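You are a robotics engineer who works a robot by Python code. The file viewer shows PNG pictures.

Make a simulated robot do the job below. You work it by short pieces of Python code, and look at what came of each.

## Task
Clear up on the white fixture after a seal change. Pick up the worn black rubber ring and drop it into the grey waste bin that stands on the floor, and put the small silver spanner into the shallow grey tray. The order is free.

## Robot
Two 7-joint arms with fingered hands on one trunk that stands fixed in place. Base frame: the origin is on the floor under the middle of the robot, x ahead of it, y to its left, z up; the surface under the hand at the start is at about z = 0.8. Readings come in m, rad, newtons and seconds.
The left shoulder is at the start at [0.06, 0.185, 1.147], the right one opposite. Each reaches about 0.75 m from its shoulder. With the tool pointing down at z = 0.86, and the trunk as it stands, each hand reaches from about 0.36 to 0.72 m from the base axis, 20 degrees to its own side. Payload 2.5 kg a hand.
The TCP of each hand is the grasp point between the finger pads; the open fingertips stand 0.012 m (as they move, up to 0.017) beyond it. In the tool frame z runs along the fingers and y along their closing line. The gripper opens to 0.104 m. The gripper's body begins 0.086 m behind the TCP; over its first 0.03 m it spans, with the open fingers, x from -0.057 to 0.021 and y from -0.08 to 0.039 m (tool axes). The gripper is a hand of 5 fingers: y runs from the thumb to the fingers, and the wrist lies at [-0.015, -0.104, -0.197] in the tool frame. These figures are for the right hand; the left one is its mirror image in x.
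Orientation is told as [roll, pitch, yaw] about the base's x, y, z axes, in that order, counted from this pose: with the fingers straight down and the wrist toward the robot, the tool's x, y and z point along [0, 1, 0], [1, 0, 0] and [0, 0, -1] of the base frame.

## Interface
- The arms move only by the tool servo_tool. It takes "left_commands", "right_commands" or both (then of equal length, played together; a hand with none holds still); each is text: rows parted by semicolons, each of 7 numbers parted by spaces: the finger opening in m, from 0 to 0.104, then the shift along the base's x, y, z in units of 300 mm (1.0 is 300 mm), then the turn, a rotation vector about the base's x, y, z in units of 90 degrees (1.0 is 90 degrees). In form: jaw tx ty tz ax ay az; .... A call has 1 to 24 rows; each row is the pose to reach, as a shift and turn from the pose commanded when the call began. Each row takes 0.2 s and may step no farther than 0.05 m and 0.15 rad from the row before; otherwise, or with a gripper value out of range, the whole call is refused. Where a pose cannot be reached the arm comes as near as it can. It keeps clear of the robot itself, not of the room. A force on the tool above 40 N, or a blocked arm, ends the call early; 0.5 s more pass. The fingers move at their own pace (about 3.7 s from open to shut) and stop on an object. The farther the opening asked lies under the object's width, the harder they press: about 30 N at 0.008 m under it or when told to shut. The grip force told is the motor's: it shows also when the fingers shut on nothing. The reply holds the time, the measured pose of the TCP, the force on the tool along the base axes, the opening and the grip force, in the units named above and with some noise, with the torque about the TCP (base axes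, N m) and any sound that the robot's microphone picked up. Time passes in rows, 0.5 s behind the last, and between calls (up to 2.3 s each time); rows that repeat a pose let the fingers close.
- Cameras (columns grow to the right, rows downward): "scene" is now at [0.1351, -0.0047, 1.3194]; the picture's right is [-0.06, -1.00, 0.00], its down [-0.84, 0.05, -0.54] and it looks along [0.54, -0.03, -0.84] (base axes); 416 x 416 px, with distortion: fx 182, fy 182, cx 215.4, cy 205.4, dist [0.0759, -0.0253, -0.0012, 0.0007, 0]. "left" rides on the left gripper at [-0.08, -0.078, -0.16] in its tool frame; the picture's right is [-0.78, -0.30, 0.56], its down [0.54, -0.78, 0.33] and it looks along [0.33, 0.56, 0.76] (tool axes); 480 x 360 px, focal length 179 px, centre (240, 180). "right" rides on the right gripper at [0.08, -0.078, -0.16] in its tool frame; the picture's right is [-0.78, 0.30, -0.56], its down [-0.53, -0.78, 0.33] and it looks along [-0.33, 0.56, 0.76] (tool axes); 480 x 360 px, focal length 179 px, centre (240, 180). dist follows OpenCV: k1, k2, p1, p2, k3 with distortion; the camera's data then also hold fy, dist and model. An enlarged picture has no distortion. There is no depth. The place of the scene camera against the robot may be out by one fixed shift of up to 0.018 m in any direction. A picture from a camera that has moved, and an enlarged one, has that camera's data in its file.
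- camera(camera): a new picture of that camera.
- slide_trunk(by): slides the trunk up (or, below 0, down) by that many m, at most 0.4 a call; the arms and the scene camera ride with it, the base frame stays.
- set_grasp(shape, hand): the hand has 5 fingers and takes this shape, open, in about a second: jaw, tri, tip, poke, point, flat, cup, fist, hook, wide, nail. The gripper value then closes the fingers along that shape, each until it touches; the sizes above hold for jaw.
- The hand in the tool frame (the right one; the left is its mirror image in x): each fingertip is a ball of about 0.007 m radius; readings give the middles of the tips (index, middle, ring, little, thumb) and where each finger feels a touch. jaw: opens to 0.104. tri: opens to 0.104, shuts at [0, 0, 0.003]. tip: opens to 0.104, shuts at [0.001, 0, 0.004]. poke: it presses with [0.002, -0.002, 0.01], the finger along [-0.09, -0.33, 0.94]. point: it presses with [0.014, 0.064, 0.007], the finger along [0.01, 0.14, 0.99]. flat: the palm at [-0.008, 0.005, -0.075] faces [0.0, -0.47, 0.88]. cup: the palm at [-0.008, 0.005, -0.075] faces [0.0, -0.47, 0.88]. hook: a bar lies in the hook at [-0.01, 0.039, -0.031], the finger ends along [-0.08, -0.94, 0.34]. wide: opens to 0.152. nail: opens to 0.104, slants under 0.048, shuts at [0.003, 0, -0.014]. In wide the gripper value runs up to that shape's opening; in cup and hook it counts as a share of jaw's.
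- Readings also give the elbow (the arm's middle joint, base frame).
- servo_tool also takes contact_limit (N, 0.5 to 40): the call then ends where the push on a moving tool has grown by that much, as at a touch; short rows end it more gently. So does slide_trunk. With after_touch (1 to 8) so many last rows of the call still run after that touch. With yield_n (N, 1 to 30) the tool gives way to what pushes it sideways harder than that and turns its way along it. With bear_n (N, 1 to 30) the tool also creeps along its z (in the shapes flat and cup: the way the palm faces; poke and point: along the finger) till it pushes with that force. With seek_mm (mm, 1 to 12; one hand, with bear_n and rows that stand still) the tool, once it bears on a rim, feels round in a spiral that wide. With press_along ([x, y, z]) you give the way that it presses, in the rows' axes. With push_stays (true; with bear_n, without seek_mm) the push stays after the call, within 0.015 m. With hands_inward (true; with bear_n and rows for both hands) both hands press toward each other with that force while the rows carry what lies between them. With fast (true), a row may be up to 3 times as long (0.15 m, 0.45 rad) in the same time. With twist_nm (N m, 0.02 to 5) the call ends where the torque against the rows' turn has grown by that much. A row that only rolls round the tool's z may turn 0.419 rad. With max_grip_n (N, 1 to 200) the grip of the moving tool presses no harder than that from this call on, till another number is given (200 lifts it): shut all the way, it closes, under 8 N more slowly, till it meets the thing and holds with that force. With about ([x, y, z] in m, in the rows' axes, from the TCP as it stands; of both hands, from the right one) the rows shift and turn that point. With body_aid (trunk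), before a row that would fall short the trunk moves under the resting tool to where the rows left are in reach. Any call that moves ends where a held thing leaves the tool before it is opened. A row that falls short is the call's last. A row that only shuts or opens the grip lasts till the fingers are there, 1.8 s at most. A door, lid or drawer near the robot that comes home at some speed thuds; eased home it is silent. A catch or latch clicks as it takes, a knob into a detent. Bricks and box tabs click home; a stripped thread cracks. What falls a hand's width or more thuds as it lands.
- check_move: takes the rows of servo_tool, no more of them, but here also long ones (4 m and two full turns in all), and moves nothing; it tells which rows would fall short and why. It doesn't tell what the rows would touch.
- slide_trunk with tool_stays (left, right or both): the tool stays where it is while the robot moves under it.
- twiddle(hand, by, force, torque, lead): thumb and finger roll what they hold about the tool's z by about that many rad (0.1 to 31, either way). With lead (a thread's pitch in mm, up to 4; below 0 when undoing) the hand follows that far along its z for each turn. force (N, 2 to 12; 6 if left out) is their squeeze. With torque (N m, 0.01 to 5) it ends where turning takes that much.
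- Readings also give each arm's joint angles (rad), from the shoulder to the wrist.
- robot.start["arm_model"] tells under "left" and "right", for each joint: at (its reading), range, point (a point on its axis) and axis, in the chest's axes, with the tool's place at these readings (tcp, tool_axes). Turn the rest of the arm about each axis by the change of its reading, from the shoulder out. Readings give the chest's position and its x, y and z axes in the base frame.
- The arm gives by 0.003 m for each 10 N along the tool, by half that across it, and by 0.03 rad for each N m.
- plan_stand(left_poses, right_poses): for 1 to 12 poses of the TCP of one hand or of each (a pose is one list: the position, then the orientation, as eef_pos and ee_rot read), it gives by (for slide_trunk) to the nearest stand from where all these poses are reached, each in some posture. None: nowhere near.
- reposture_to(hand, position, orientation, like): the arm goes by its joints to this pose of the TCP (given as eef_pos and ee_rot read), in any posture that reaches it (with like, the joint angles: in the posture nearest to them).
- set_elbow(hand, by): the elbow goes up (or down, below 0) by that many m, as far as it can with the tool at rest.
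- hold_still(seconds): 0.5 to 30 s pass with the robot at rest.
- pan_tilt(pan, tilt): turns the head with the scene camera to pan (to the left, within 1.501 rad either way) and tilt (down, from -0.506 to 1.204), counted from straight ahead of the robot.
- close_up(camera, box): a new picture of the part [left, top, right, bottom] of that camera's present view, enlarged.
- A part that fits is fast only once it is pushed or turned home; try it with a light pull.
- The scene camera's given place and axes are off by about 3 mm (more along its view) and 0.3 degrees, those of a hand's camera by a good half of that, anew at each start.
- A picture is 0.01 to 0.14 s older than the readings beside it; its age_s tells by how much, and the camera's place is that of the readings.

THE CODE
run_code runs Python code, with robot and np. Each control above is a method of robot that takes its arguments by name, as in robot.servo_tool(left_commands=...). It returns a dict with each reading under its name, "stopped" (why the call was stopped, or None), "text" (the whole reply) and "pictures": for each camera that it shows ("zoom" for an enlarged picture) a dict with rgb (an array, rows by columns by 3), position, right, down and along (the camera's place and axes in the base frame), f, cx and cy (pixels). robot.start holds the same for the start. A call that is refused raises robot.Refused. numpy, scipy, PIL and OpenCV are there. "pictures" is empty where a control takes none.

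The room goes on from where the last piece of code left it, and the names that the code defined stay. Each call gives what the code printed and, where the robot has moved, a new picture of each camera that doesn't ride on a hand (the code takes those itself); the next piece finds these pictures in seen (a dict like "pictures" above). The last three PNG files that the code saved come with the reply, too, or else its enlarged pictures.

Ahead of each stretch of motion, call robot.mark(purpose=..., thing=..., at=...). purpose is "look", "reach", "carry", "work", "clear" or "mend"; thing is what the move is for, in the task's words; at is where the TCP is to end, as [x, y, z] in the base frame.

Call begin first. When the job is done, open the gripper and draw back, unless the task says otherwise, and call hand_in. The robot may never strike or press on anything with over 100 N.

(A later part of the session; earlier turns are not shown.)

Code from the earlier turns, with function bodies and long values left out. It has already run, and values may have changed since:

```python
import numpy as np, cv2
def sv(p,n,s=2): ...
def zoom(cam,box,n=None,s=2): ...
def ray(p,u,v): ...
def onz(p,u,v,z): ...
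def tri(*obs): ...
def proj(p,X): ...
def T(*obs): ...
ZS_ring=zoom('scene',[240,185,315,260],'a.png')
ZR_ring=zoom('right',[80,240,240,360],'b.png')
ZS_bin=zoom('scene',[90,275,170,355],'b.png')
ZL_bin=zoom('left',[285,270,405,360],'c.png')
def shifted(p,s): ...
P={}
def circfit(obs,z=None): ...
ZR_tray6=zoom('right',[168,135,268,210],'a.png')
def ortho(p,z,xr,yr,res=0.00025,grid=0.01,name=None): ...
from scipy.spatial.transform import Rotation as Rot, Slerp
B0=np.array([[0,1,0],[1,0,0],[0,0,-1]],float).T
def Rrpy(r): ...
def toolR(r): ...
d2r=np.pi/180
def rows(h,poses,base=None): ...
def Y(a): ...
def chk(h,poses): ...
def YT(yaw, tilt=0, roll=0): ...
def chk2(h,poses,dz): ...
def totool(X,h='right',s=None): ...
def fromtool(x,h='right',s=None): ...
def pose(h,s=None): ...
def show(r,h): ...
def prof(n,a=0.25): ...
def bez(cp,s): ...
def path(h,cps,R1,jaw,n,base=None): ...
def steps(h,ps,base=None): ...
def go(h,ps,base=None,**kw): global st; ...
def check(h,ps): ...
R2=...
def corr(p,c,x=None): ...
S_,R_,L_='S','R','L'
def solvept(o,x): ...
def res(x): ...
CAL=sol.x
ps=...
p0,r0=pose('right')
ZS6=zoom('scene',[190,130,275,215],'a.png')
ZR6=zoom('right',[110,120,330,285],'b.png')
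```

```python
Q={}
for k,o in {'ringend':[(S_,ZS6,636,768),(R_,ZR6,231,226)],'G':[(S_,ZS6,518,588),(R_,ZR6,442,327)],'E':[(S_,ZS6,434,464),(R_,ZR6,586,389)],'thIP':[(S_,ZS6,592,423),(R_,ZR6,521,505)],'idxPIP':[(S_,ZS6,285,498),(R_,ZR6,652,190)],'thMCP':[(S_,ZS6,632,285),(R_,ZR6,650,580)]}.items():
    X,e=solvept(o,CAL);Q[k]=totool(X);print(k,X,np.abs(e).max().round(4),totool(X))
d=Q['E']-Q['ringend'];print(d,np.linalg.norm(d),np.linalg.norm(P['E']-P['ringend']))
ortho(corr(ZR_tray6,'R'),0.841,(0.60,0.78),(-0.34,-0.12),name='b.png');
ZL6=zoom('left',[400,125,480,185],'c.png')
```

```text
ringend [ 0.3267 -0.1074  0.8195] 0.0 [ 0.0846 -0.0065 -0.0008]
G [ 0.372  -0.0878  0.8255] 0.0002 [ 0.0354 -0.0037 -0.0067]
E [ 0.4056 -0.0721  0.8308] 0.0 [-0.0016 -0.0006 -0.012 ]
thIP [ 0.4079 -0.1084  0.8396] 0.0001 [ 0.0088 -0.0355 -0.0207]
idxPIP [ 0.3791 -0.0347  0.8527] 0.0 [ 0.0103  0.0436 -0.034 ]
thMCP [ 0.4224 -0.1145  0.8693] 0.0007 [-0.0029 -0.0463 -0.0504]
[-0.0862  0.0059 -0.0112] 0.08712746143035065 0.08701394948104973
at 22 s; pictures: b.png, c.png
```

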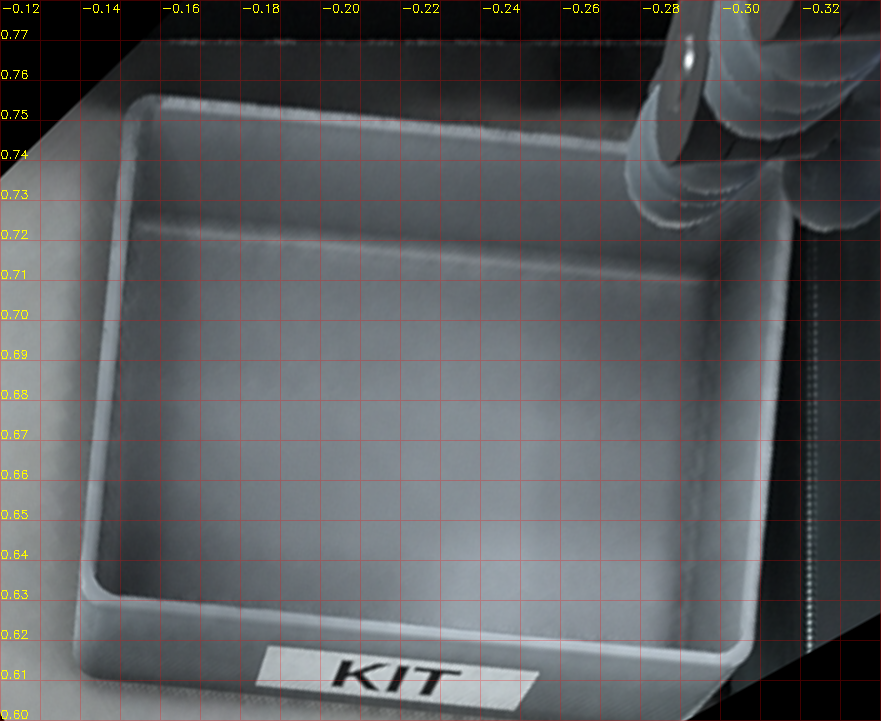

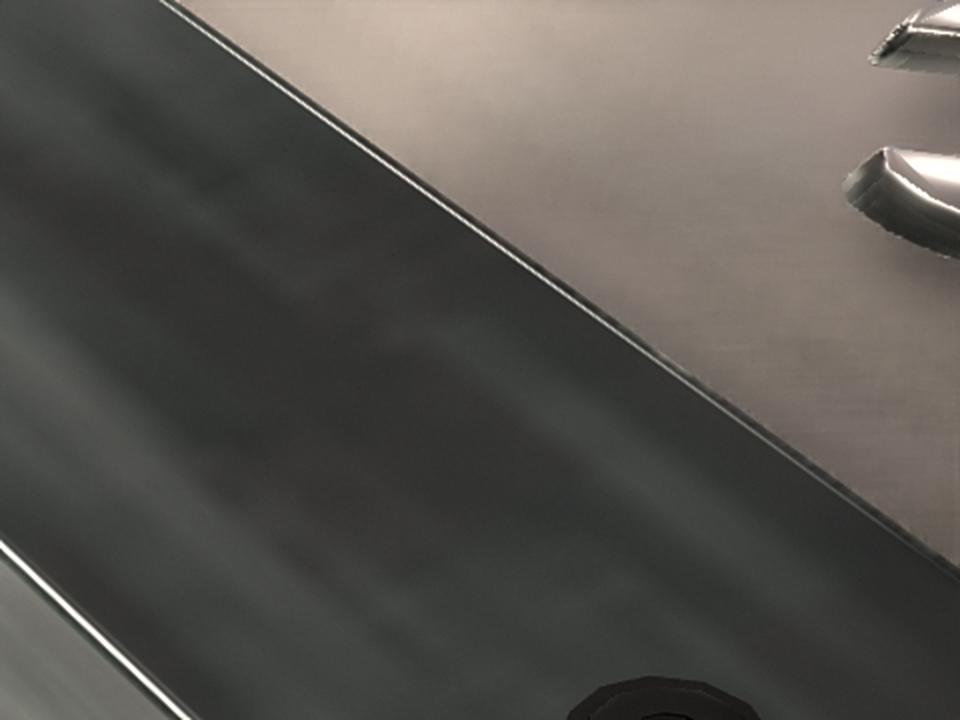

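```python
u=np.array([-0.988,0.069,-0.14]);u/=np.linalg.norm(u)
ringc=np.array([0.0846,-0.0065,0.003]);headc=ringc+0.149*u;midc=(ringc+headc)/2
Rt=YT(26.5,18);M=Rt.as_matrix()@B0
ub=M@u;print('dir',np.degrees(np.arctan2(ub[1],ub[0])),ub)
Rt=YT(26.5+(-61-np.degrees(np.arctan2(ub[1],ub[0]))),18);M=Rt.as_matrix()@B0
tc=np.array([0.683,-0.2278,0])-M@midc;tc[2]=0.862;print(tc,Rt.as_euler('xyz',degrees=True),tc+M@ringc,tc+M@headc)
p0,r0=pose('right')
ps=path('right',[p0+[0.01,-0.015,0.07],[0.56,-0.20,0.875],tc],Rt,0.0,22)
t=check('right',ps)
t2=check('right',[ps[-1],(0,tc-[0,0,0.055],Rt)])
if 'every row' in t and 'every row' in t2:
    go('right',ps)
    ZS7=zoom('scene',[235,70,325,160],'a.png')
    ZR7=zoom('right',[110,110,350,290],'b.png')
    ZL7=zoom('left',[360,0,480,90],'c.png')
```

```text
dir -62.20349719433377 [ 0.4607 -0.874   0.1544]
[ 0.6913 -0.2359  0.862 ] [  0.     -18.      27.7035] [ 0.6473 -0.1634  0.8571] [ 0.7187 -0.2922  0.8801]
every row is in reach
right fingertips at the last pose, as now bent (base frame): [[0.696, -0.229, 0.878], [0.678, -0.252, 0.914], [0.682, -0.268, 0.92], [0.685, -0.279, 0.924], [0.676, -0.241, 0.872]] [np.float64(0.026252442787087504), 0.08893326806311821]
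every row is in reach
right fingertips at the last pose, as now bent (base frame): [[0.696, -0.229, 0.823], [0.678, -0.252, 0.859], [0.682, -0.268, 0.865], [0.685, -0.279, 0.869], [0.676, -0.241, 0.817]] [np.float64(0.3335985581873318), 1.467398923041443]
stopped: None
clock: 27.7
right_eef_pos: [0.6909, -0.2346, 0.8608]
right_ee_rot: [-0.009, -0.314, 0.494]
right_ft_force: [-0.8, -0.2, -0.6]
right_wrist_torque: [0.01, 0.0, 0.01]
right_gripper_width: 0.0089
right_gripper_force: 5.1
right_shape: nail
right_fingertips: [[0.003, 0.0106, -0.0153], [-0.0091, -0.0032, -0.0565], [-0.0248, -0.0053, -0.064], [-0.0364, -0.0057, -0.069], [0.003, -0.0128, -0.0143]]
right_touch: [[0.0037, 0.0049, -0.0129], -, -, -, [-0.0009, -0.0085, -0.0085]]
right_joint angles: [1.349, 0.452, -0.576, 0.632, 1.213, -1.044, -0.628]
right_elbow: [0.3064, -0.2934, 0.9566]
right joints allow a turn about the tool's z of: [1.571, 0.0]
trunk travel left (down, up): [-0.551, 0.299]
chest position: [0.004, -0.0002, 0.9952]
chest axes: [[1.0, 0.0, -0.0048], [0.0, 1.0, 0.0], [0.0048, 0.0, 1.0]]
head pan, tilt: [-0.059, 0.993]
at 28 s; pictures: scene, a.png, b.png, c.png
```

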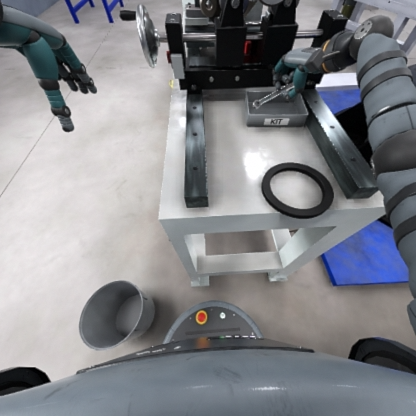

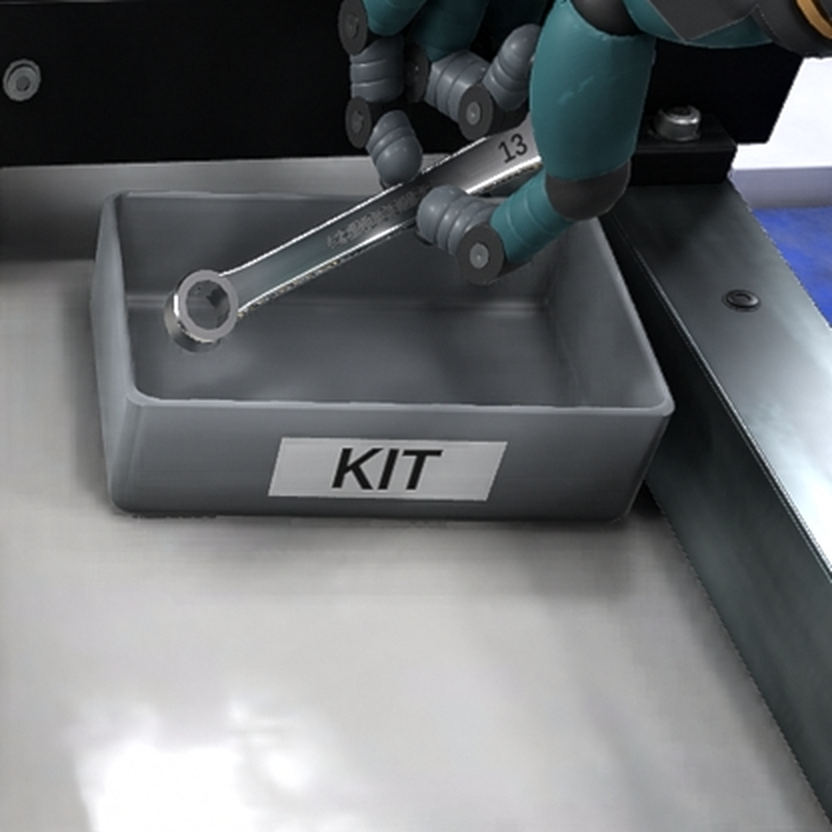

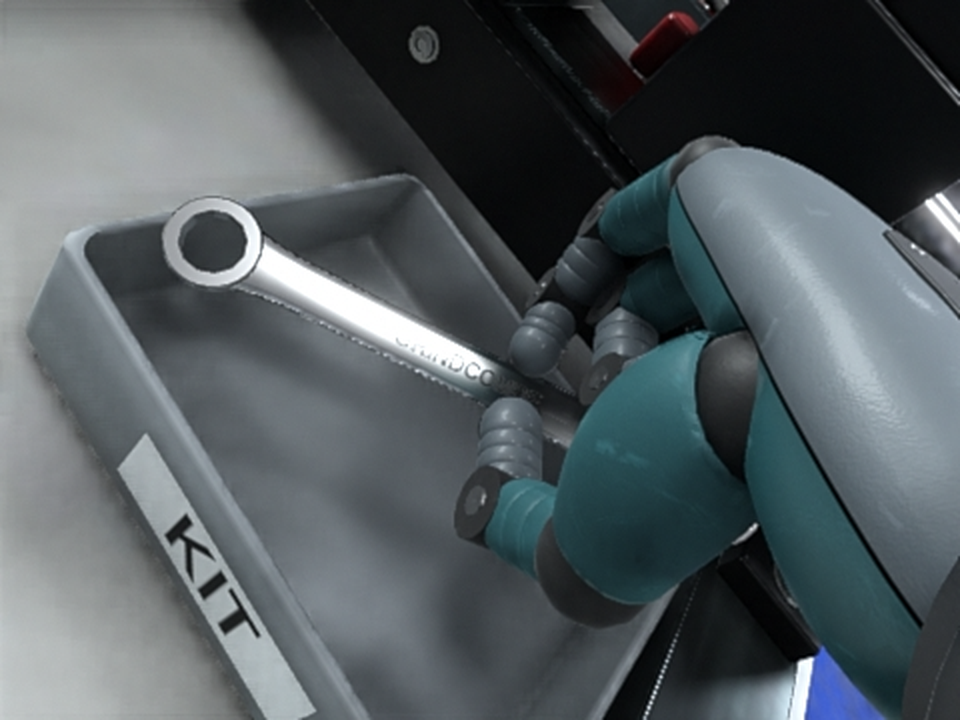

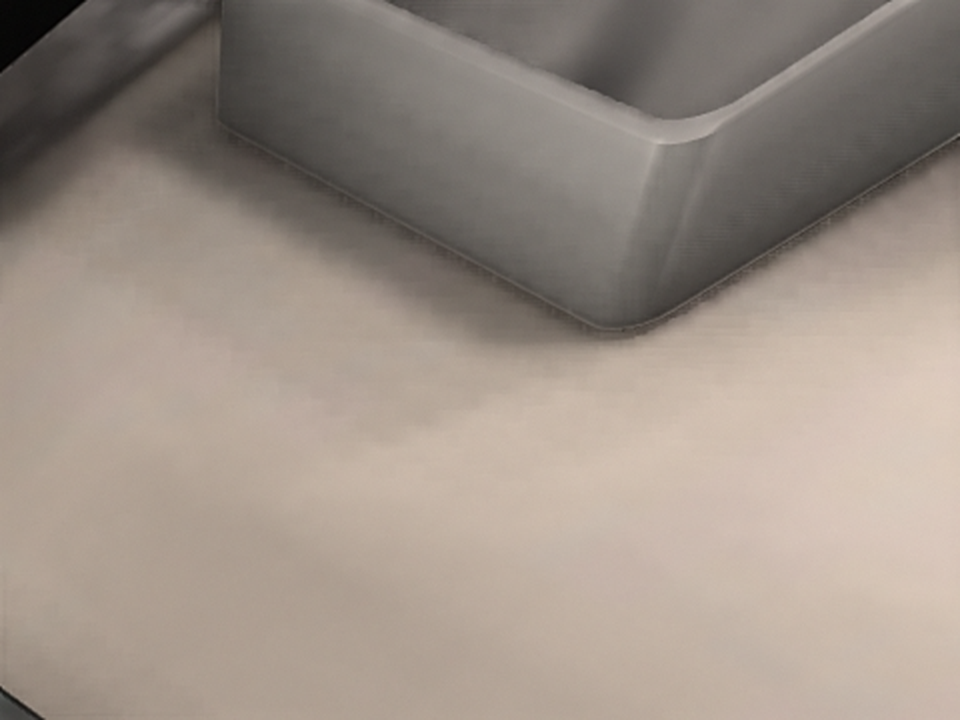

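```python
W={}
for k,o in {'ringend':[(S_,ZS7,206,300),(R_,ZR7,212,242)],'G':[(S_,ZS7,336,240),(R_,ZR7,403,338)],'NL':[(S_,ZS7,137,401),(R_,ZR7,78,237)],'FL':[(S_,ZS7,113,195),(R_,ZR7,408,177)],'labelTL':[(S_,ZS7,282,437),(R_,ZR7,147,434)],'labelTR':[(S_,ZS7,506,442),(R_,ZR7,316,711)],'screw':[(S_,ZS7,22,79),(R_,ZR7,423,45)],'thMCP':[(S_,ZS7,586,180),(R_,ZR7,594,570)]}.items():
    X,e=solvept(o,CAL);W[k]=X;print(k,X,np.abs(e).max().round(4),totool(X))
print({k:P[k] for k in ('trayNL','trayFL','labelTL','labelTR','screw')})
# '13' from the scene ray at its known distance from the ring end
o,d=ray(corr(ZS7,'S'),513/2,147/2);L=np.linalg.norm(P['13']-P['ringend'])
b=d@(o-W['ringend']);c=np.sum((o-W['ringend'])**2)-L*L
X13=o+d*(-b+np.sqrt(b*b-c));print('13',X13,totool(X13))
ub=(X13-W['ringend']);ub/=np.linalg.norm(ub);print(ub,np.degrees(np.arctan2(ub[1],ub[0])))
ug=W['G']-W['ringend'];print(np.degrees(np.arctan2(ug[1],ug[0])))
a=-5.5*d2r;Tm=np.array([[np.cos(a),np.sin(a)],[-np.sin(a),np.cos(a)]]);TC=np.array([0.685,-0.2302])
for n,X,r in (('ring',W['ringend'],0.0104),('head',W['ringend']+0.149*ub,0.0148),('thMCP',W['thMCP'],0.012)):
    q=Tm@(X[:2]-TC);print(n,X,q,'gaps',np.array([0.061,0.0805])-np.abs(q)-r)
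```

```text
ringend [ 0.6473 -0.1634  0.861 ] 0.0006 [ 0.0833 -0.0043 -0.0024]
G [ 0.6697 -0.2069  0.8668] 0.0 [ 0.0344 -0.0034 -0.0077]
NL [ 0.6344 -0.1428  0.8388] 0.0004 [ 0.1078 -0.0127  0.0181]
FL [ 0.7504 -0.1537  0.8418] 0.0005 [0.0434 0.0804 0.0457]
labelTL [ 0.6253 -0.1891  0.8299] 0.0002 [ 0.0713 -0.044   0.0176]
labelTR [ 0.6188 -0.2589  0.8297] 0.0002 [ 0.0128 -0.0809  0.0063]
screw [ 0.7657 -0.1208  0.8724] 0.0004 [0.065  0.1176 0.0254]
thMCP [ 0.6408 -0.2662  0.8963] 0.0005 [-0.0045 -0.0452 -0.052 ]
{'trayNL': array([ 0.633 , -0.1425,  0.8396]), 'trayFL': array([ 0.7528, -0.1545,  0.8414]), 'labelTL': array([ 0.6241, -0.1887,  0.8303]), 'labelTR': array([ 0.6171, -0.2582,  0.8309]), 'screw': array([ 0.7647, -0.1205,  0.8734])}
13 [ 0.7027 -0.2687  0.8767] [-0.0358 -0.0006 -0.0166]
[ 0.4611 -0.8776  0.1308] -62.280932405140405
-62.73992473415517
ring [ 0.6473 -0.1634  0.861 ] [-0.0439  0.0628] gaps [0.0067 0.0073]
head [ 0.716  -0.2942  0.8805] [ 0.037  -0.0607] gaps [0.0092 0.005 ]
thMCP [ 0.6408 -0.2662  0.8963] [-0.0405 -0.04  ] gaps [0.0085 0.0285]
at 28 s; pictures: none, as the robot has not moved
```

```python
p0,r0=pose('right')
tg=p0+[0.0015,0.0008,0];tg[2]=0.811
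robot.mark(purpose='carry',thing='small silver spanner',at=tg.tolist())
ps=path('right',[np.r_[tg[:2],0.84],tg],Y(0.6)*r0,0.0,10)
go('right',ps,contact_limit=3)
ZS8=zoom('scene',[235,70,325,160],'a.png')
ZR8=zoom('right',[110,100,350,280],'b.png')
```

```text
stopped: None
clock: 30.6
right_eef_pos: [0.6932, -0.2328, 0.8099]
right_ee_rot: [-0.008, -0.311, 0.502]
right_ft_force: [-0.5, -0.5, -0.9]
right_wrist_torque: [0.02, 0.02, 0.04]
right_gripper_width: 0.008
right_gripper_force: 5.4
right_shape: nail
right_fingertips: [[0.0031, 0.0099, -0.014], [-0.0091, -0.0032, -0.0565], [-0.0248, -0.0053, -0.064], [-0.0364, -0.0057, -0.069], [0.003, -0.0128, -0.0143]]
right_touch: [[0.002, 0.0055, -0.0114], -, -, -, [-0.0017, -0.0072, -0.0073]]
right_joint angles: [1.265, 0.429, -0.545, 0.579, 1.241, -0.967, -0.731]
right_elbow: [0.3012, -0.2872, 0.9376]
right joints allow a turn about the tool's z of: [1.571, 0.0]
trunk travel left (down, up): [-0.551, 0.299]
chest position: [0.004, -0.0002, 0.9952]
chest axes: [[1.0, 0.0, -0.0048], [0.0, 1.0, 0.0], [0.0048, 0.0, 1.0]]
head pan, tilt: [-0.059, 0.993]
at 31 s; pictures: scene, a.png, b.png
```

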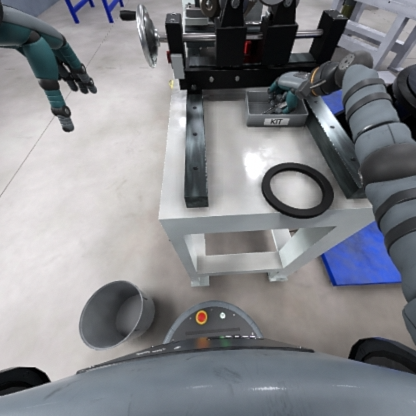

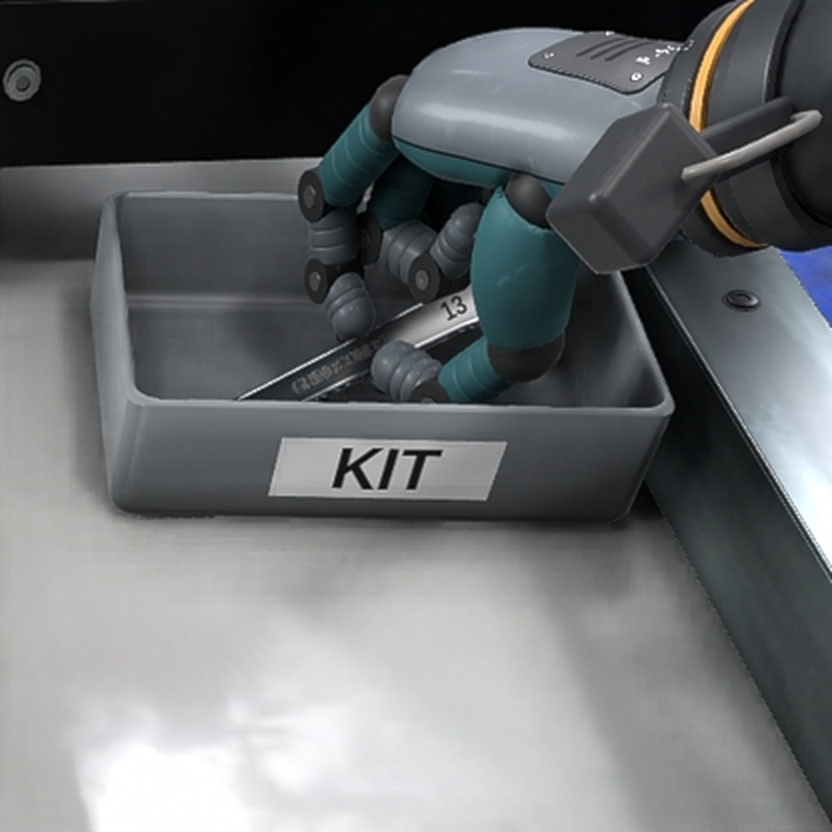

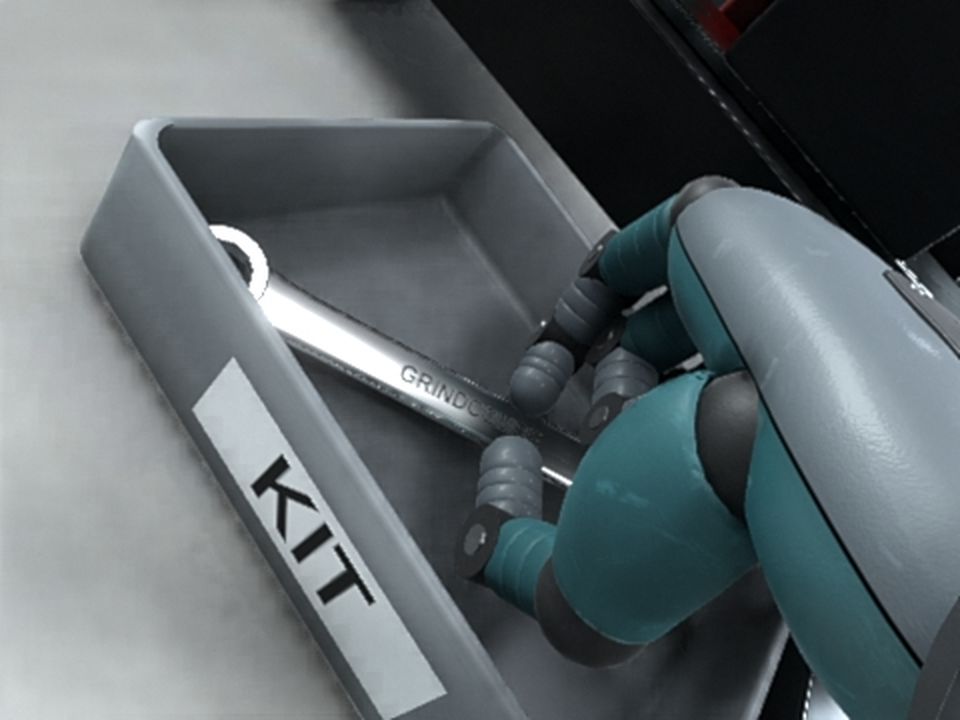

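```python
p0,r0=pose('right')
robot.mark(purpose='clear',thing='small silver spanner',at=p0.tolist())
ps=[(0.016,p0+[0,0,-0.001],r0),(0.022,p0+[0,0,-0.001],r0),(0.028,p0+[0,0,-0.001],r0)]
go('right',ps)
ZS8=zoom('scene',[235,70,325,160],'a.png')
ZR8=zoom('right',[110,100,350,280],'b.png')
```

```text
stopped: None
clock: 32.0
right_eef_pos: [0.6934, -0.236, 0.8089]
right_ee_rot: [-0.009, -0.311, 0.502]
right_ft_force: [0.2, -0.2, 0.2]
right_mean force: [0.49, -0.19, -0.08]
right_wrist_torque: [0.01, 0.0, 0.01]
right_gripper_width: 0.0281
right_gripper_force: 0.0
right_shape: nail
right_fingertips: [[0.0021, 0.0215, -0.0147], [-0.0088, -0.0031, -0.0462], [-0.0256, -0.0069, -0.0556], [-0.0367, -0.0082, -0.0624], [0.0023, -0.022, -0.0145]]
right_joint angles: [1.271, 0.424, -0.543, 0.564, 1.243, -0.963, -0.744]
right_elbow: [0.3059, -0.2872, 0.9389]
right joints allow a turn about the tool's z of: [1.571, 0.0]
trunk travel left (down, up): [-0.551, 0.299]
chest position: [0.0039, -0.0002, 0.9952]
chest axes: [[1.0, 0.0, -0.0047], [0.0, 1.0, 0.0], [0.0047, 0.0, 1.0]]
head pan, tilt: [-0.059, 0.993]
at 32 s; pictures: scene, a.png, b.png
```

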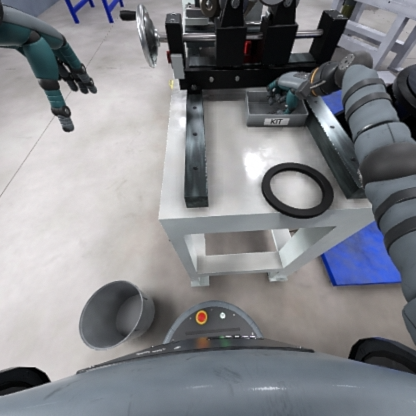

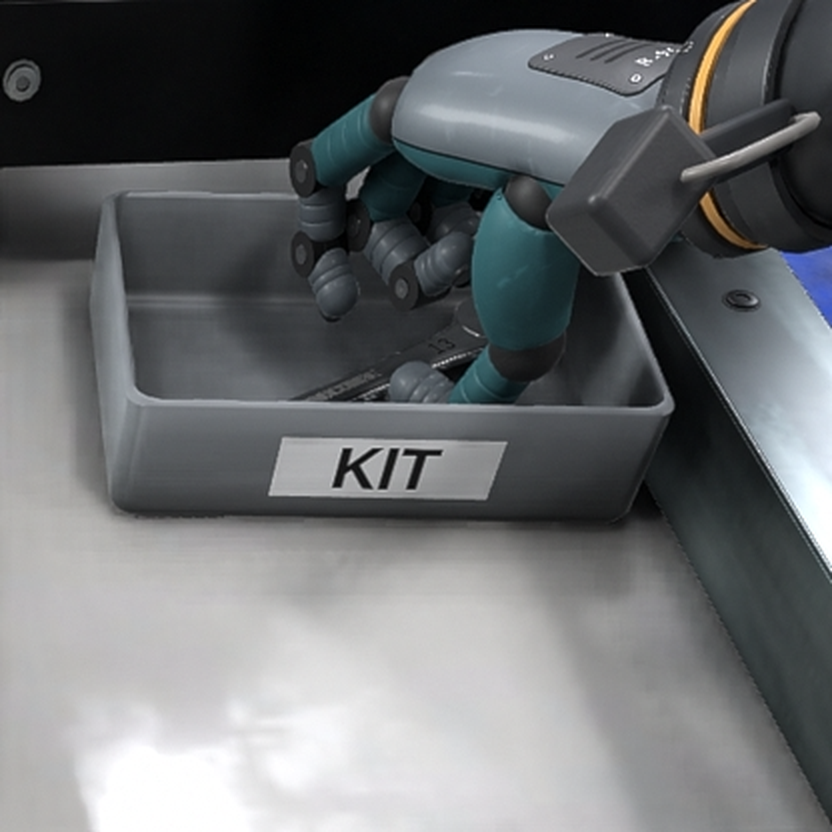

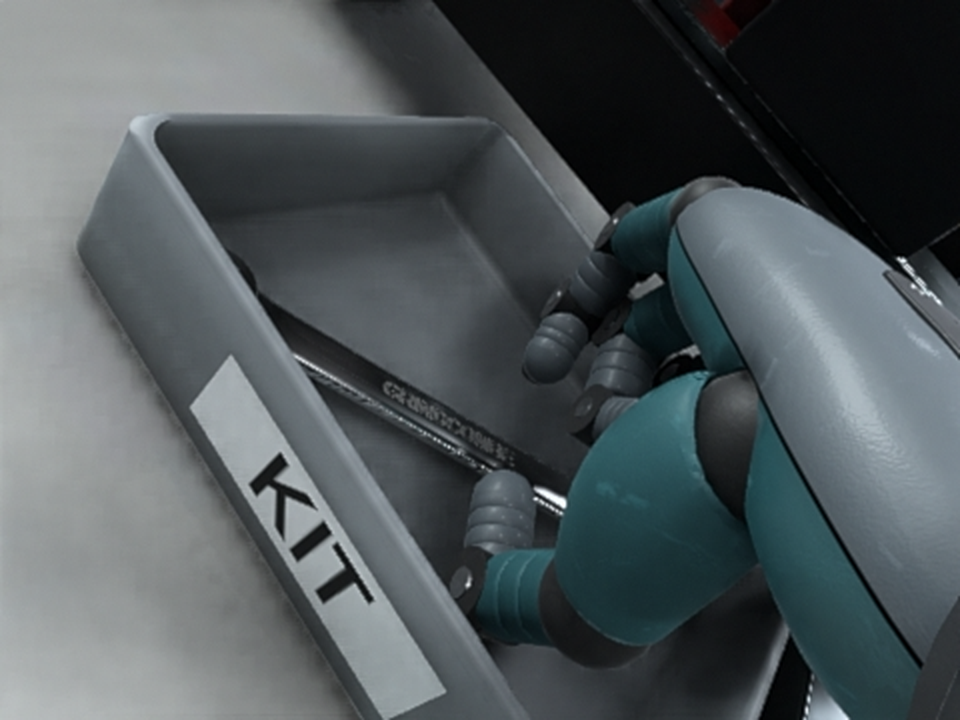

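```python
p0,r0=pose('right')
park=np.array([0.54,-0.31,0.95])
robot.mark(purpose='clear',thing='small silver spanner',at=park.tolist())
n=16;ss=prof(n);sl=Slerp([0,1],Rot.concatenate([r0,YT(15,10)]))
ps=[]
for s in ss:
    p=bez([p0,p0+[0,0,0.09],p0+[-0.02,-0.01,0.135],park],s)
    ps.append((0.028 if p[2]<0.865 else 0.104,p,sl(np.clip((s-0.25)/0.75,0,1))))
t=check('right',ps)
if 'every row' in t:
    go('right',ps,max_grip_n=200)
    R9=robot.camera(camera='right')['pictures']['right'];sv(R9,'a.png')
    ZS_ring2=zoom('scene',[252,145,342,235],'b.png')
    ZS_bin2=zoom('scene',[70,268,165,363],'c.png')
```

```text
every row is in reach
right fingertips at the last pose, as now bent (base frame): [[0.557, -0.302, 0.968], [0.531, -0.32, 0.996], [0.53, -0.337, 1.005], [0.531, -0.349, 1.011], [0.516, -0.312, 0.962]] [np.float64(0.025851937004822693), 0.030483814166363272]
stopped: None
clock: 36.3
right_eef_pos: [0.5404, -0.308, 0.9519]
right_ee_rot: [0.005, -0.179, 0.264]
right_ft_force: [0.2, -0.1, 0.0]
right_wrist_torque: [-0.02, 0.01, -0.03]
right_gripper_width: 0.0983
right_gripper_force: 0.2
right_shape: nail
right_fingertips: [[-0.0006, 0.0587, 0.0024], [-0.0088, -0.0031, -0.0462], [-0.0254, -0.0075, -0.0556], [-0.0373, -0.0082, -0.0627], [0.0021, -0.0592, 0.0017]]
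right_joint angles: [1.243, 0.965, -0.525, 1.511, 1.218, -1.485, 0.049]
right_elbow: [0.2209, -0.4007, 0.962]
right joints allow a turn about the tool's z of: [2.443, -1.047]
trunk travel left (down, up): [-0.551, 0.299]
chest position: [0.0036, 0.0007, 0.9975]
chest axes: [[1.0, 0.0, -0.004], [0.0, 1.0, 0.0005], [0.004, -0.0005, 1.0]]
head pan, tilt: [-0.059, 0.993]
at 36 s; pictures: scene, a.png, b.png, c.png
```

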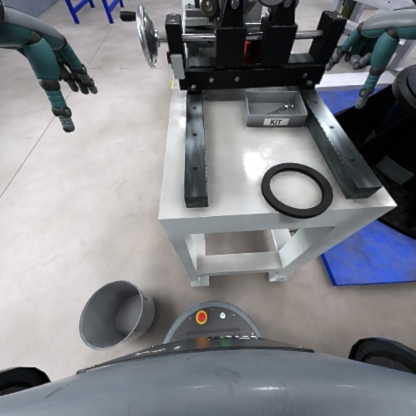

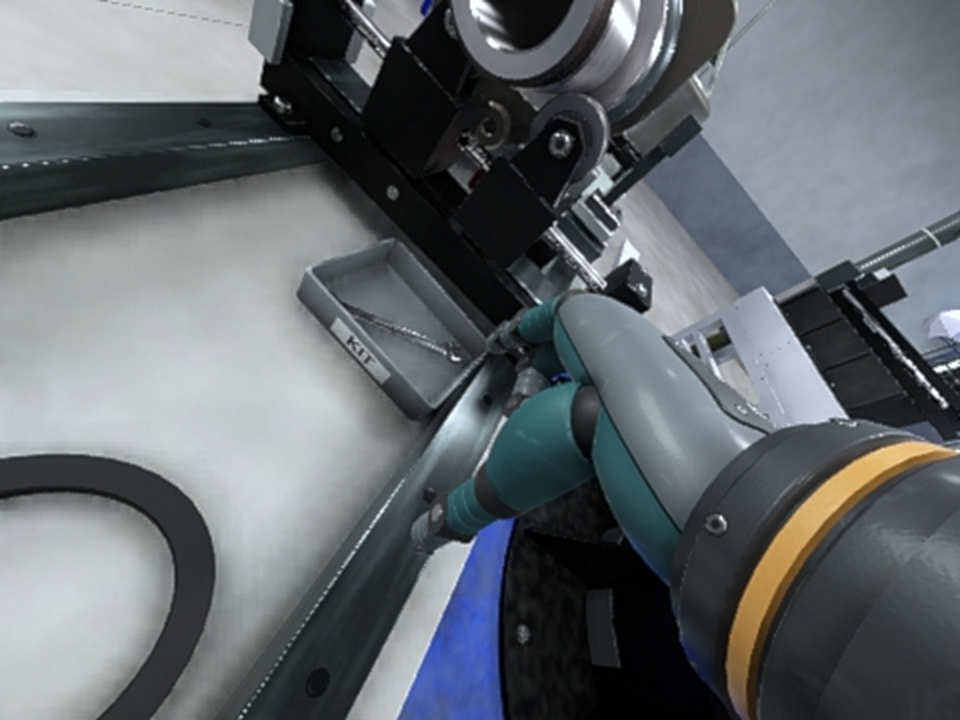

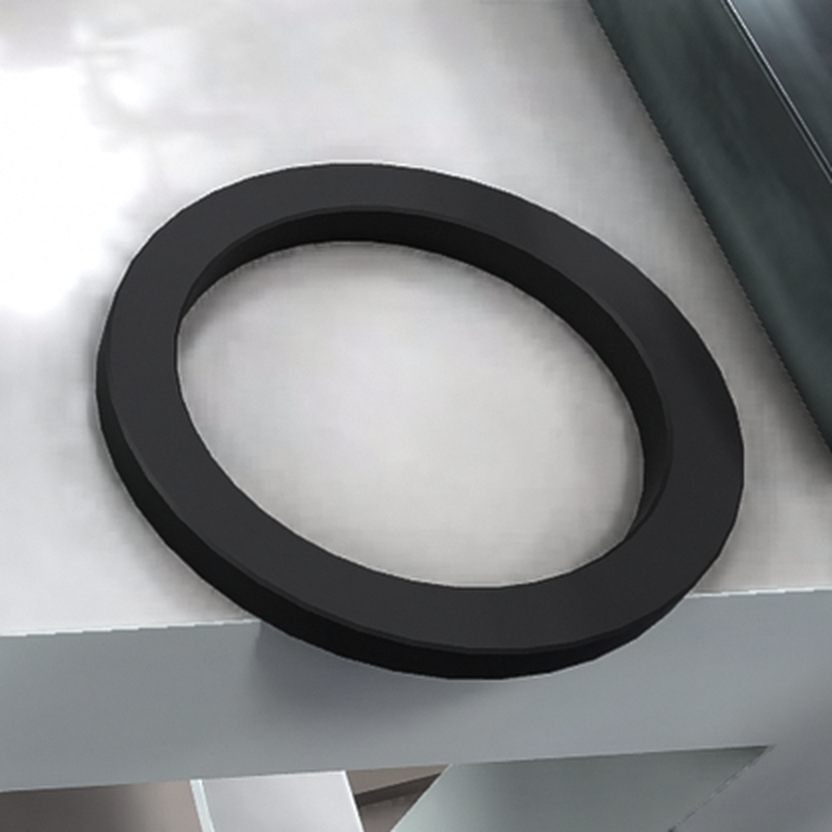

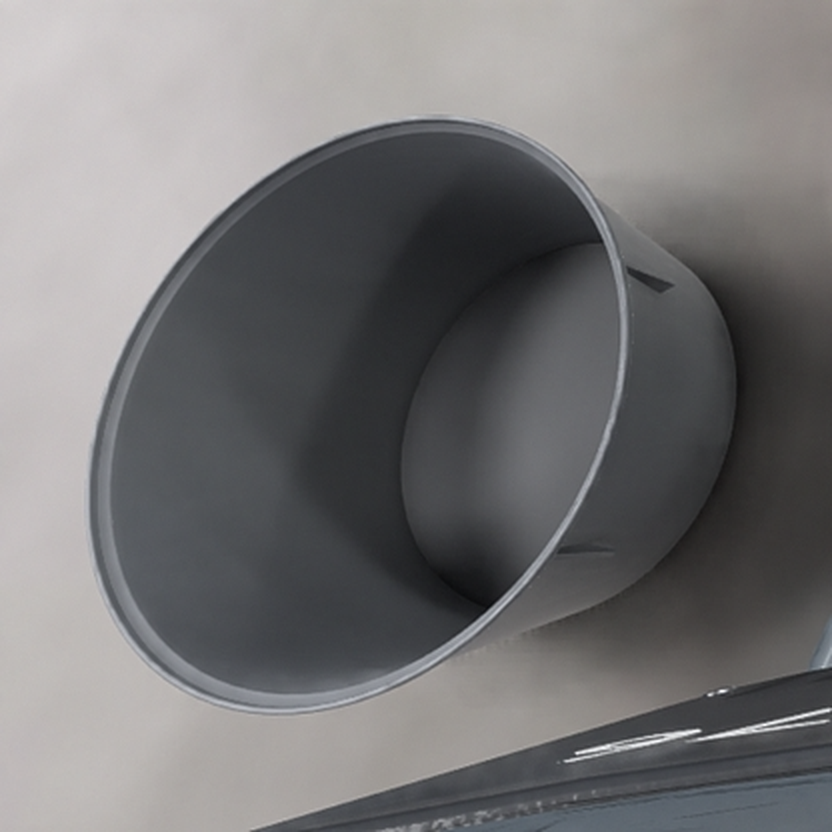

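```python
def C(p,c,l): q=corr(p,c); return [(q,u,v) for u,v in l]
rim=C(ZS_bin,'S',[(440,129),(103,505),(320,736),(645,350),(586,560),(618,230),(200,248),(160,665)])+C(ZL_bin,'L',[(335,210),(166,400),(681,590),(550,312),(240,620),(640,445),(215,265)])+C(ZS_bin2,'S',[(435,115),(85,490),(275,715),(630,320),(560,540)])+C(ZR6,'R',[(311,60),(385,1),(486,68),(345,143)])
print('rim',circfit(rim));BIN=circfit(rim)[0]
bot=C(ZS_bin,'S',[(389,480),(600,249),(500,638),(430,345),(420,580)])+C(ZL_bin,'L',[(304,310),(530,544),(400,490),(620,490),(325,230)])
print('bot',circfit(bot))
ro=C(ZS_ring,'S',[(375,134),(716,425),(134,345),(470,633),(600,222),(200,200)])+C(ZR_ring,'R',[(460,58),(665,280),(105,440),(310,653),(200,188),(560,530)])+C(ZS_ring2,'S',[(350,163),(744,465),(500,650)])
print('ring outer',circfit(ro));RING=circfit(ro)[0]
ri=C(ZS_ring,'S',[(380,182),(650,420),(201,340),(460,574)])+C(ZR_ring,'R',[(450,113),(183,410),(615,270),(335,575)])+C(ZS_ring2,'S',[(360,208),(176,350),(480,588),(670,440)])
print('ring inner',circfit(ri))
print('bench leg',onz(corr(R2,'R'),630/2,228/2,0),onz(corr(R2,'R'),500/2,0,0.05))
print('table corner',onz(corr(R2,'R'),492/2,261/2,0.801))
def dirv(a): return np.array([np.cos(a*d2r),np.sin(a*d2r),0])
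for ya in (-50,-60):
  for yb in (0,20,45):
    for zb in (0.34,0.31):
        gp=np.r_[RING[:2],0.813]-0.068*dirv(ya);bp=np.r_[BIN[:2],zb]-0.068*dirv(yb)
        ps=[(0.05,gp+[0,0,0.06],Y(ya)),(0.05,gp,Y(ya)),(0.05,gp+[0.02,0,0.09],Y(ya)),(0.05,[0.42,0.1,0.9],Y(-30)),(0.05,[0.41,0.28,0.84],Y(-10)),(0.05,[0.32,0.38,0.66],Y(yb/2)),(0.05,bp+[0.03,0,0.13],Y(yb)),(0.05,bp,Y(yb))]
        print(ya,yb,zb,robot.check_move(left_commands=rows('left',ps,pose('left')))['text'].split('\n')[0])
ZR_t=zoom('right',[140,110,270,215],'a.png')
```

```text
rim (array([0.2061, 0.4059, 0.1201, 0.2608]), np.float64(0.0068723688988011206))
bot (array([0.207 , 0.4028, 0.0958, 0.006 ]), np.float64(0.0035040148498982487))
ring outer (array([ 0.3835, -0.2154,  0.0774,  0.8145]), np.float64(0.0016273874195207177))
ring inner (array([ 0.3835, -0.2157,  0.0603,  0.8146]), np.float64(0.0003439224923875023))
bench leg [0.5829 2.4941 0.    ] [-1.188   2.8193  0.05  ]
table corner [0.327  0.0989 0.801 ]
-50 0 0.34 left hand would fall short: row 8 (row 8: joint 7 at its end (1 is at the shoulder); short by 0.074 m and 0.0 rad; another posture of the arm reaches the last pose; with body_aid the robot looks for a place from which the rows are in reach)
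-50 0 0.31 left hand would fall short: row 8 (row 8: joint 7 at its end (1 is at the shoulder); short by 0.091 m and 0.017 rad; the last pose is in reach with the trunk moved by -0.1 m; with body_aid the robot looks for a place from which the rows are in reach)
-50 20 0.34 every row is in reach
-50 20 0.31 left hand would fall short: row 8 (row 8: joint 7 at its end (1 is at the shoulder); short by 0.023 m and 0.0 rad; another posture of the arm reaches the last pose; with body_aid the robot looks for a place from which the rows are in reach)
-50 45 0.34 every row is in reach
-50 45 0.31 every row is in reach
-60 0 0.34 left hand would fall short: row 8 (row 8: joint 7 at its end (1 is at the shoulder); short by 0.073 m and 0.0 rad; another posture of the arm reaches the last pose; with body_aid the robot looks for a place from which the rows are in reach)
-60 0 0.31 left hand would fall short: row 8 (row 8: joint 7 at its end (1 is at the shoulder); short by 0.099 m and 0.0 rad; the last pose is in reach with the trunk moved by -0.1 m; with body_aid the robot looks for a place from which the rows are in reach)
-60 20 0.34 every row is in reach
-60 20 0.31 every row is in reach
-60 45 0.34 every row is in reach
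-60 45 0.31 every row is in reach
at 36 s; pictures: scene, a.png
```

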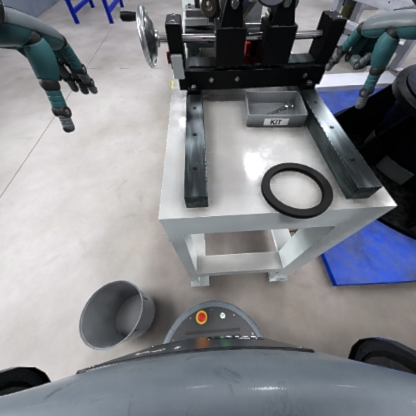

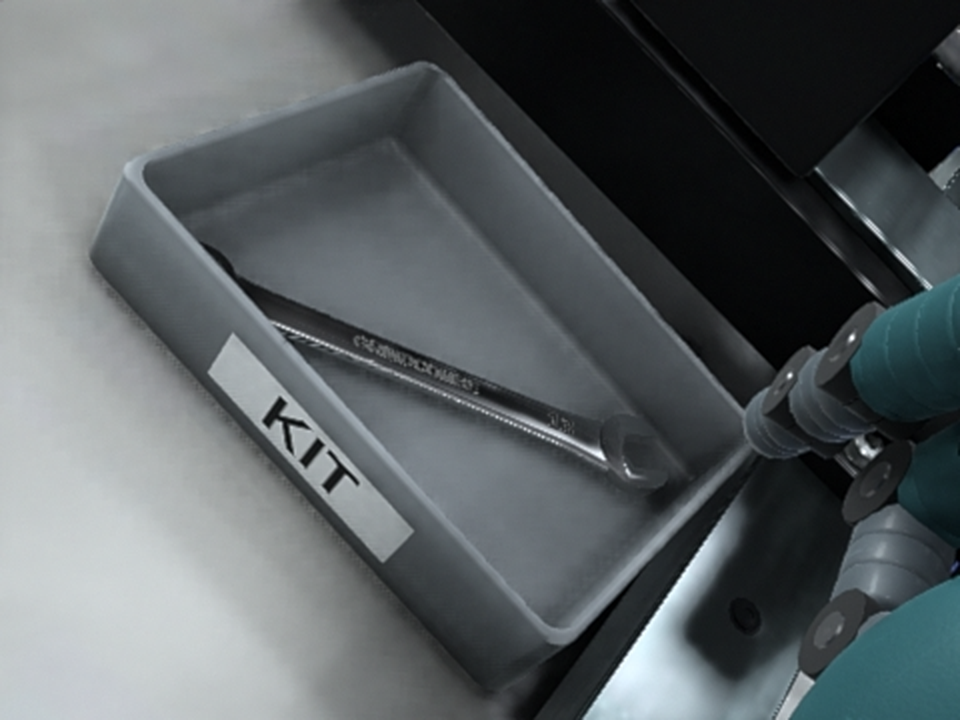

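```python
gp=np.r_[0.3835,-0.2155,0.8135]-0.0688*dirv(-60)
robot.mark(purpose='reach',thing='worn black rubber ring',at=gp.tolist())
st=robot.set_grasp(shape='tri',hand='left');show(st,'left')
hv=gp+[0,0,0.03]
ps=path('left',[[0.43,0.04,0.95],hv+[0,0,0.075],hv],Y(-60),0.042,18)
t=check('left',ps)
if 'every row' in t:
    go('left',ps)
    L10=robot.camera(camera='left')['pictures']['left'];sv(L10,'a.png')
    ZS10=zoom('scene',[220,120,350,250],'b.png')
    print(fromtool(st['left_fingertips'],'left'))
```

```text
stopped: None
clock: 37.2
left_eef_pos: [0.4739, 0.206, 0.9615]
left_ee_rot: [0.003, 0.003, 0.001]
left_ft_force: [0.7, 0.5, 0.5]
left_wrist_torque: [-0.04, 0.01, -0.01]
left_gripper_width: 0.1019
left_gripper_force: 0.1
left_shape: tri
left_fingertips: [[-0.0092, 0.0584, 0.0028], [0.0094, 0.0594, 0.0039], [0.0254, -0.0075, -0.0527], [0.0364, -0.0091, -0.0572], [-0.0004, -0.0588, 0.0024]]
left_joint angles: [1.407, 0.787, -0.677, 1.843, 1.089, -1.922, 0.714]
left_elbow: [0.2597, 0.3657, 0.9791]
trunk travel left (down, up): [-0.551, 0.299]
chest position: [0.0035, 0.0007, 0.9975]
chest axes: [[1.0, 0.0, -0.0039], [0.0, 1.0, 0.0005], [0.0039, -0.0005, 1.0]]
head pan, tilt: [-0.059, 0.993]
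every row is in reach
left fingertips at the last pose, as now bent (base frame): [[0.371, -0.21, 0.841], [0.387, -0.202, 0.84], [0.368, -0.136, 0.897], [0.376, -0.129, 0.901], [0.32, -0.104, 0.842]] [np.float64(0.03942338368679384), 0.07764450640191779]
stopped: None
clock: 41.8
left_eef_pos: [0.3504, -0.1561, 0.8434]
left_ee_rot: [-0.004, 0.0, -1.049]
left_ft_force: [-0.2, 1.1, 0.2]
left_wrist_torque: [0.01, 0.0, -0.01]
left_gripper_width: 0.0429
left_gripper_force: 0.1
left_shape: tri
left_fingertips: [[-0.0077, 0.0281, 0.0041], [0.0079, 0.0283, 0.0037], [0.0247, -0.0071, -0.0553], [0.0361, -0.0081, -0.0622], [-0.0004, -0.0287, 0.0034]]
left_joint angles: [1.412, 0.075, -1.253, 1.85, 1.098, -1.389, 0.658]
left_elbow: [0.328, 0.1866, 0.9625]
left joints allow a turn about the tool's z of: [1.745, -1.396]
trunk travel left (down, up): [-0.551, 0.299]
chest position: [0.0034, -0.003, 0.996]
chest axes: [[1.0, 0.0, -0.0039], [0.0, 1.0, 0.0021], [0.0039, -0.0021, 1.0]]
head pan, tilt: [-0.059, 0.993]
[[ 0.3577 -0.1843  0.8393]
 [ 0.3713 -0.1767  0.8397]
 [ 0.3685 -0.1375  0.8986]
 [ 0.3779 -0.131   0.9055]
 [ 0.3357 -0.1314  0.84  ]]
at 42 s; pictures: scene, a.png, b.png
```

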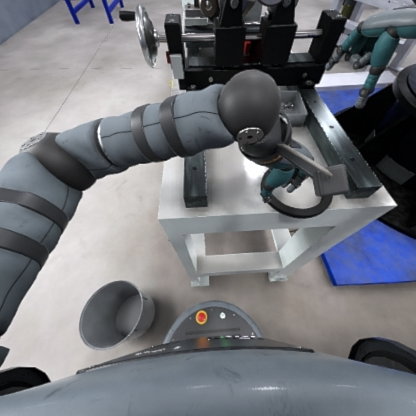

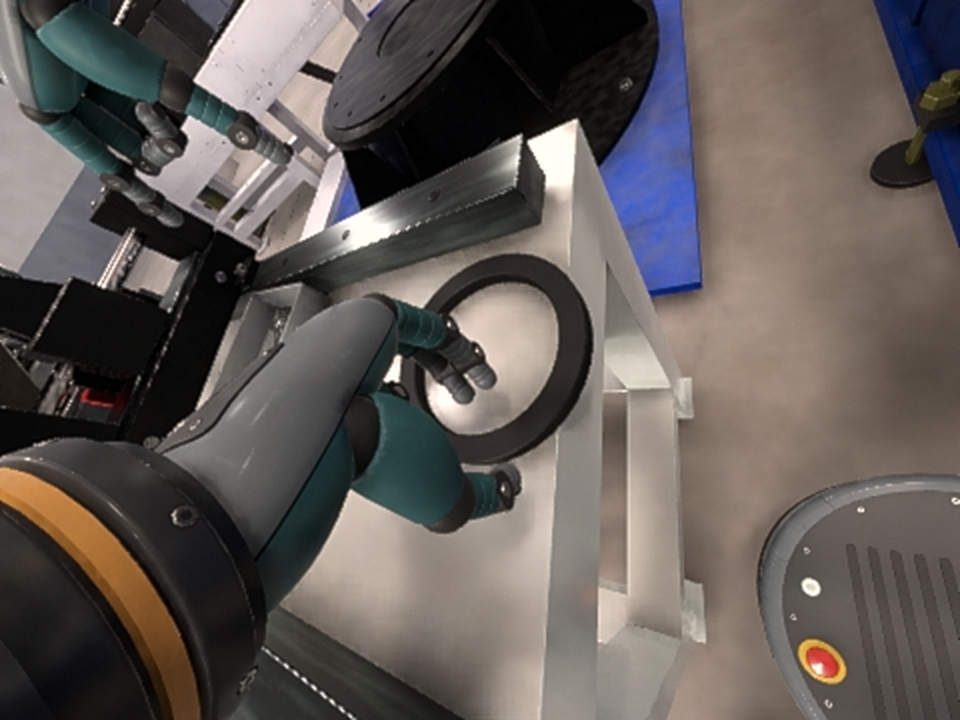

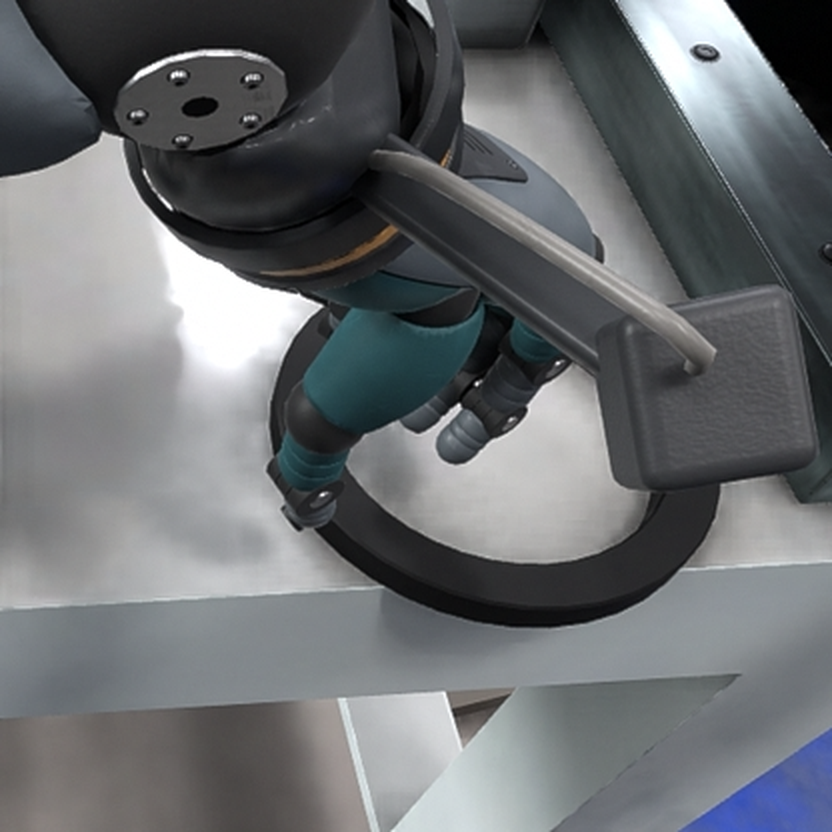

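```python
print(circfit(C(L10,'L',[(517,254),(592,330),(545,424),(445,287),(401,370)]),z=0.8145))
p0,r0=pose('left')
gp[2]=0.8132
ps=path('left',[np.r_[gp[:2],0.828],gp],Y(-60),0.032,6)
r=go('left',ps,contact_limit=4)
if r['stopped'] is None:
    p0,r0=pose('left')
    go('left',[(0.0,p0,r0)]*2,max_grip_n=22)
ZL11=zoom('left',[170,115,370,265],'a.png')
ZS11=zoom('scene',[240,150,340,250],'b.png')
```

```text
(array([ 0.382 , -0.2145,  0.0757]), np.float64(0.0021241177296789787))
stopped: None
clock: 43.7
left_eef_pos: [0.3488, -0.1548, 0.813]
left_ee_rot: [0.003, -0.003, -1.047]
left_ft_force: [-0.3, 0.0, 0.0]
left_wrist_torque: [-0.01, 0.01, -0.01]
left_gripper_width: 0.0329
left_gripper_force: 0.1
left_shape: tri
left_fingertips: [[-0.0095, 0.0234, 0.0039], [0.009, 0.0225, 0.0048], [0.0247, -0.0071, -0.0553], [0.0368, -0.0084, -0.0624], [-0.0003, -0.0236, 0.003]]
left_joint angles: [1.356, 0.096, -1.321, 1.876, 1.019, -1.337, 0.674]
left_elbow: [0.3258, 0.1924, 0.9431]
left joints allow a turn about the tool's z of: [1.745, -1.396]
trunk travel left (down, up): [-0.551, 0.299]
chest position: [0.0041, -0.0024, 0.9974]
chest axes: [[1.0, 0.0, -0.0038], [0.0, 1.0, 0.0021], [0.0038, -0.0021, 1.0]]
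head pan, tilt: [-0.059, 0.993]
stopped: None
clock: 45.6
left_eef_pos: [0.349, -0.155, 0.8129]
left_ee_rot: [0.003, -0.003, -1.047]
left_ft_force: [1.3, -1.5, -0.5]
left_mean force: [0.16, -0.64, 0.04]
left_wrist_torque: [-0.05, -0.05, -0.01]
left_gripper_width: 0.0143
left_gripper_force: 15.3
left_shape: tri
left_fingertips: [[-0.0074, 0.0132, 0.0036], [0.0084, 0.0133, 0.0033], [0.0252, -0.0068, -0.0614], [0.036, -0.0075, -0.0672], [0.0008, -0.014, 0.0031]]
left_touch: [[-0.0094, 0.0091, 0.0042], [0.0113, 0.0095, 0.0024], -, -, [0.0, -0.0084, 0.0032]]
left_joint angles: [1.356, 0.096, -1.321, 1.876, 1.019, -1.337, 0.674]
left_elbow: [0.3258, 0.1924, 0.9431]
left joints allow a turn about the tool's z of: [1.745, -1.396]
trunk travel left (down, up): [-0.551, 0.299]
chest position: [0.0043, -0.0026, 0.9974]
chest axes: [[1.0, 0.0, -0.004], [0.0, 1.0, 0.0023], [0.004, -0.0023, 1.0]]
head pan, tilt: [-0.059, 0.993]
at 46 s; pictures: scene, a.png, b.png
```

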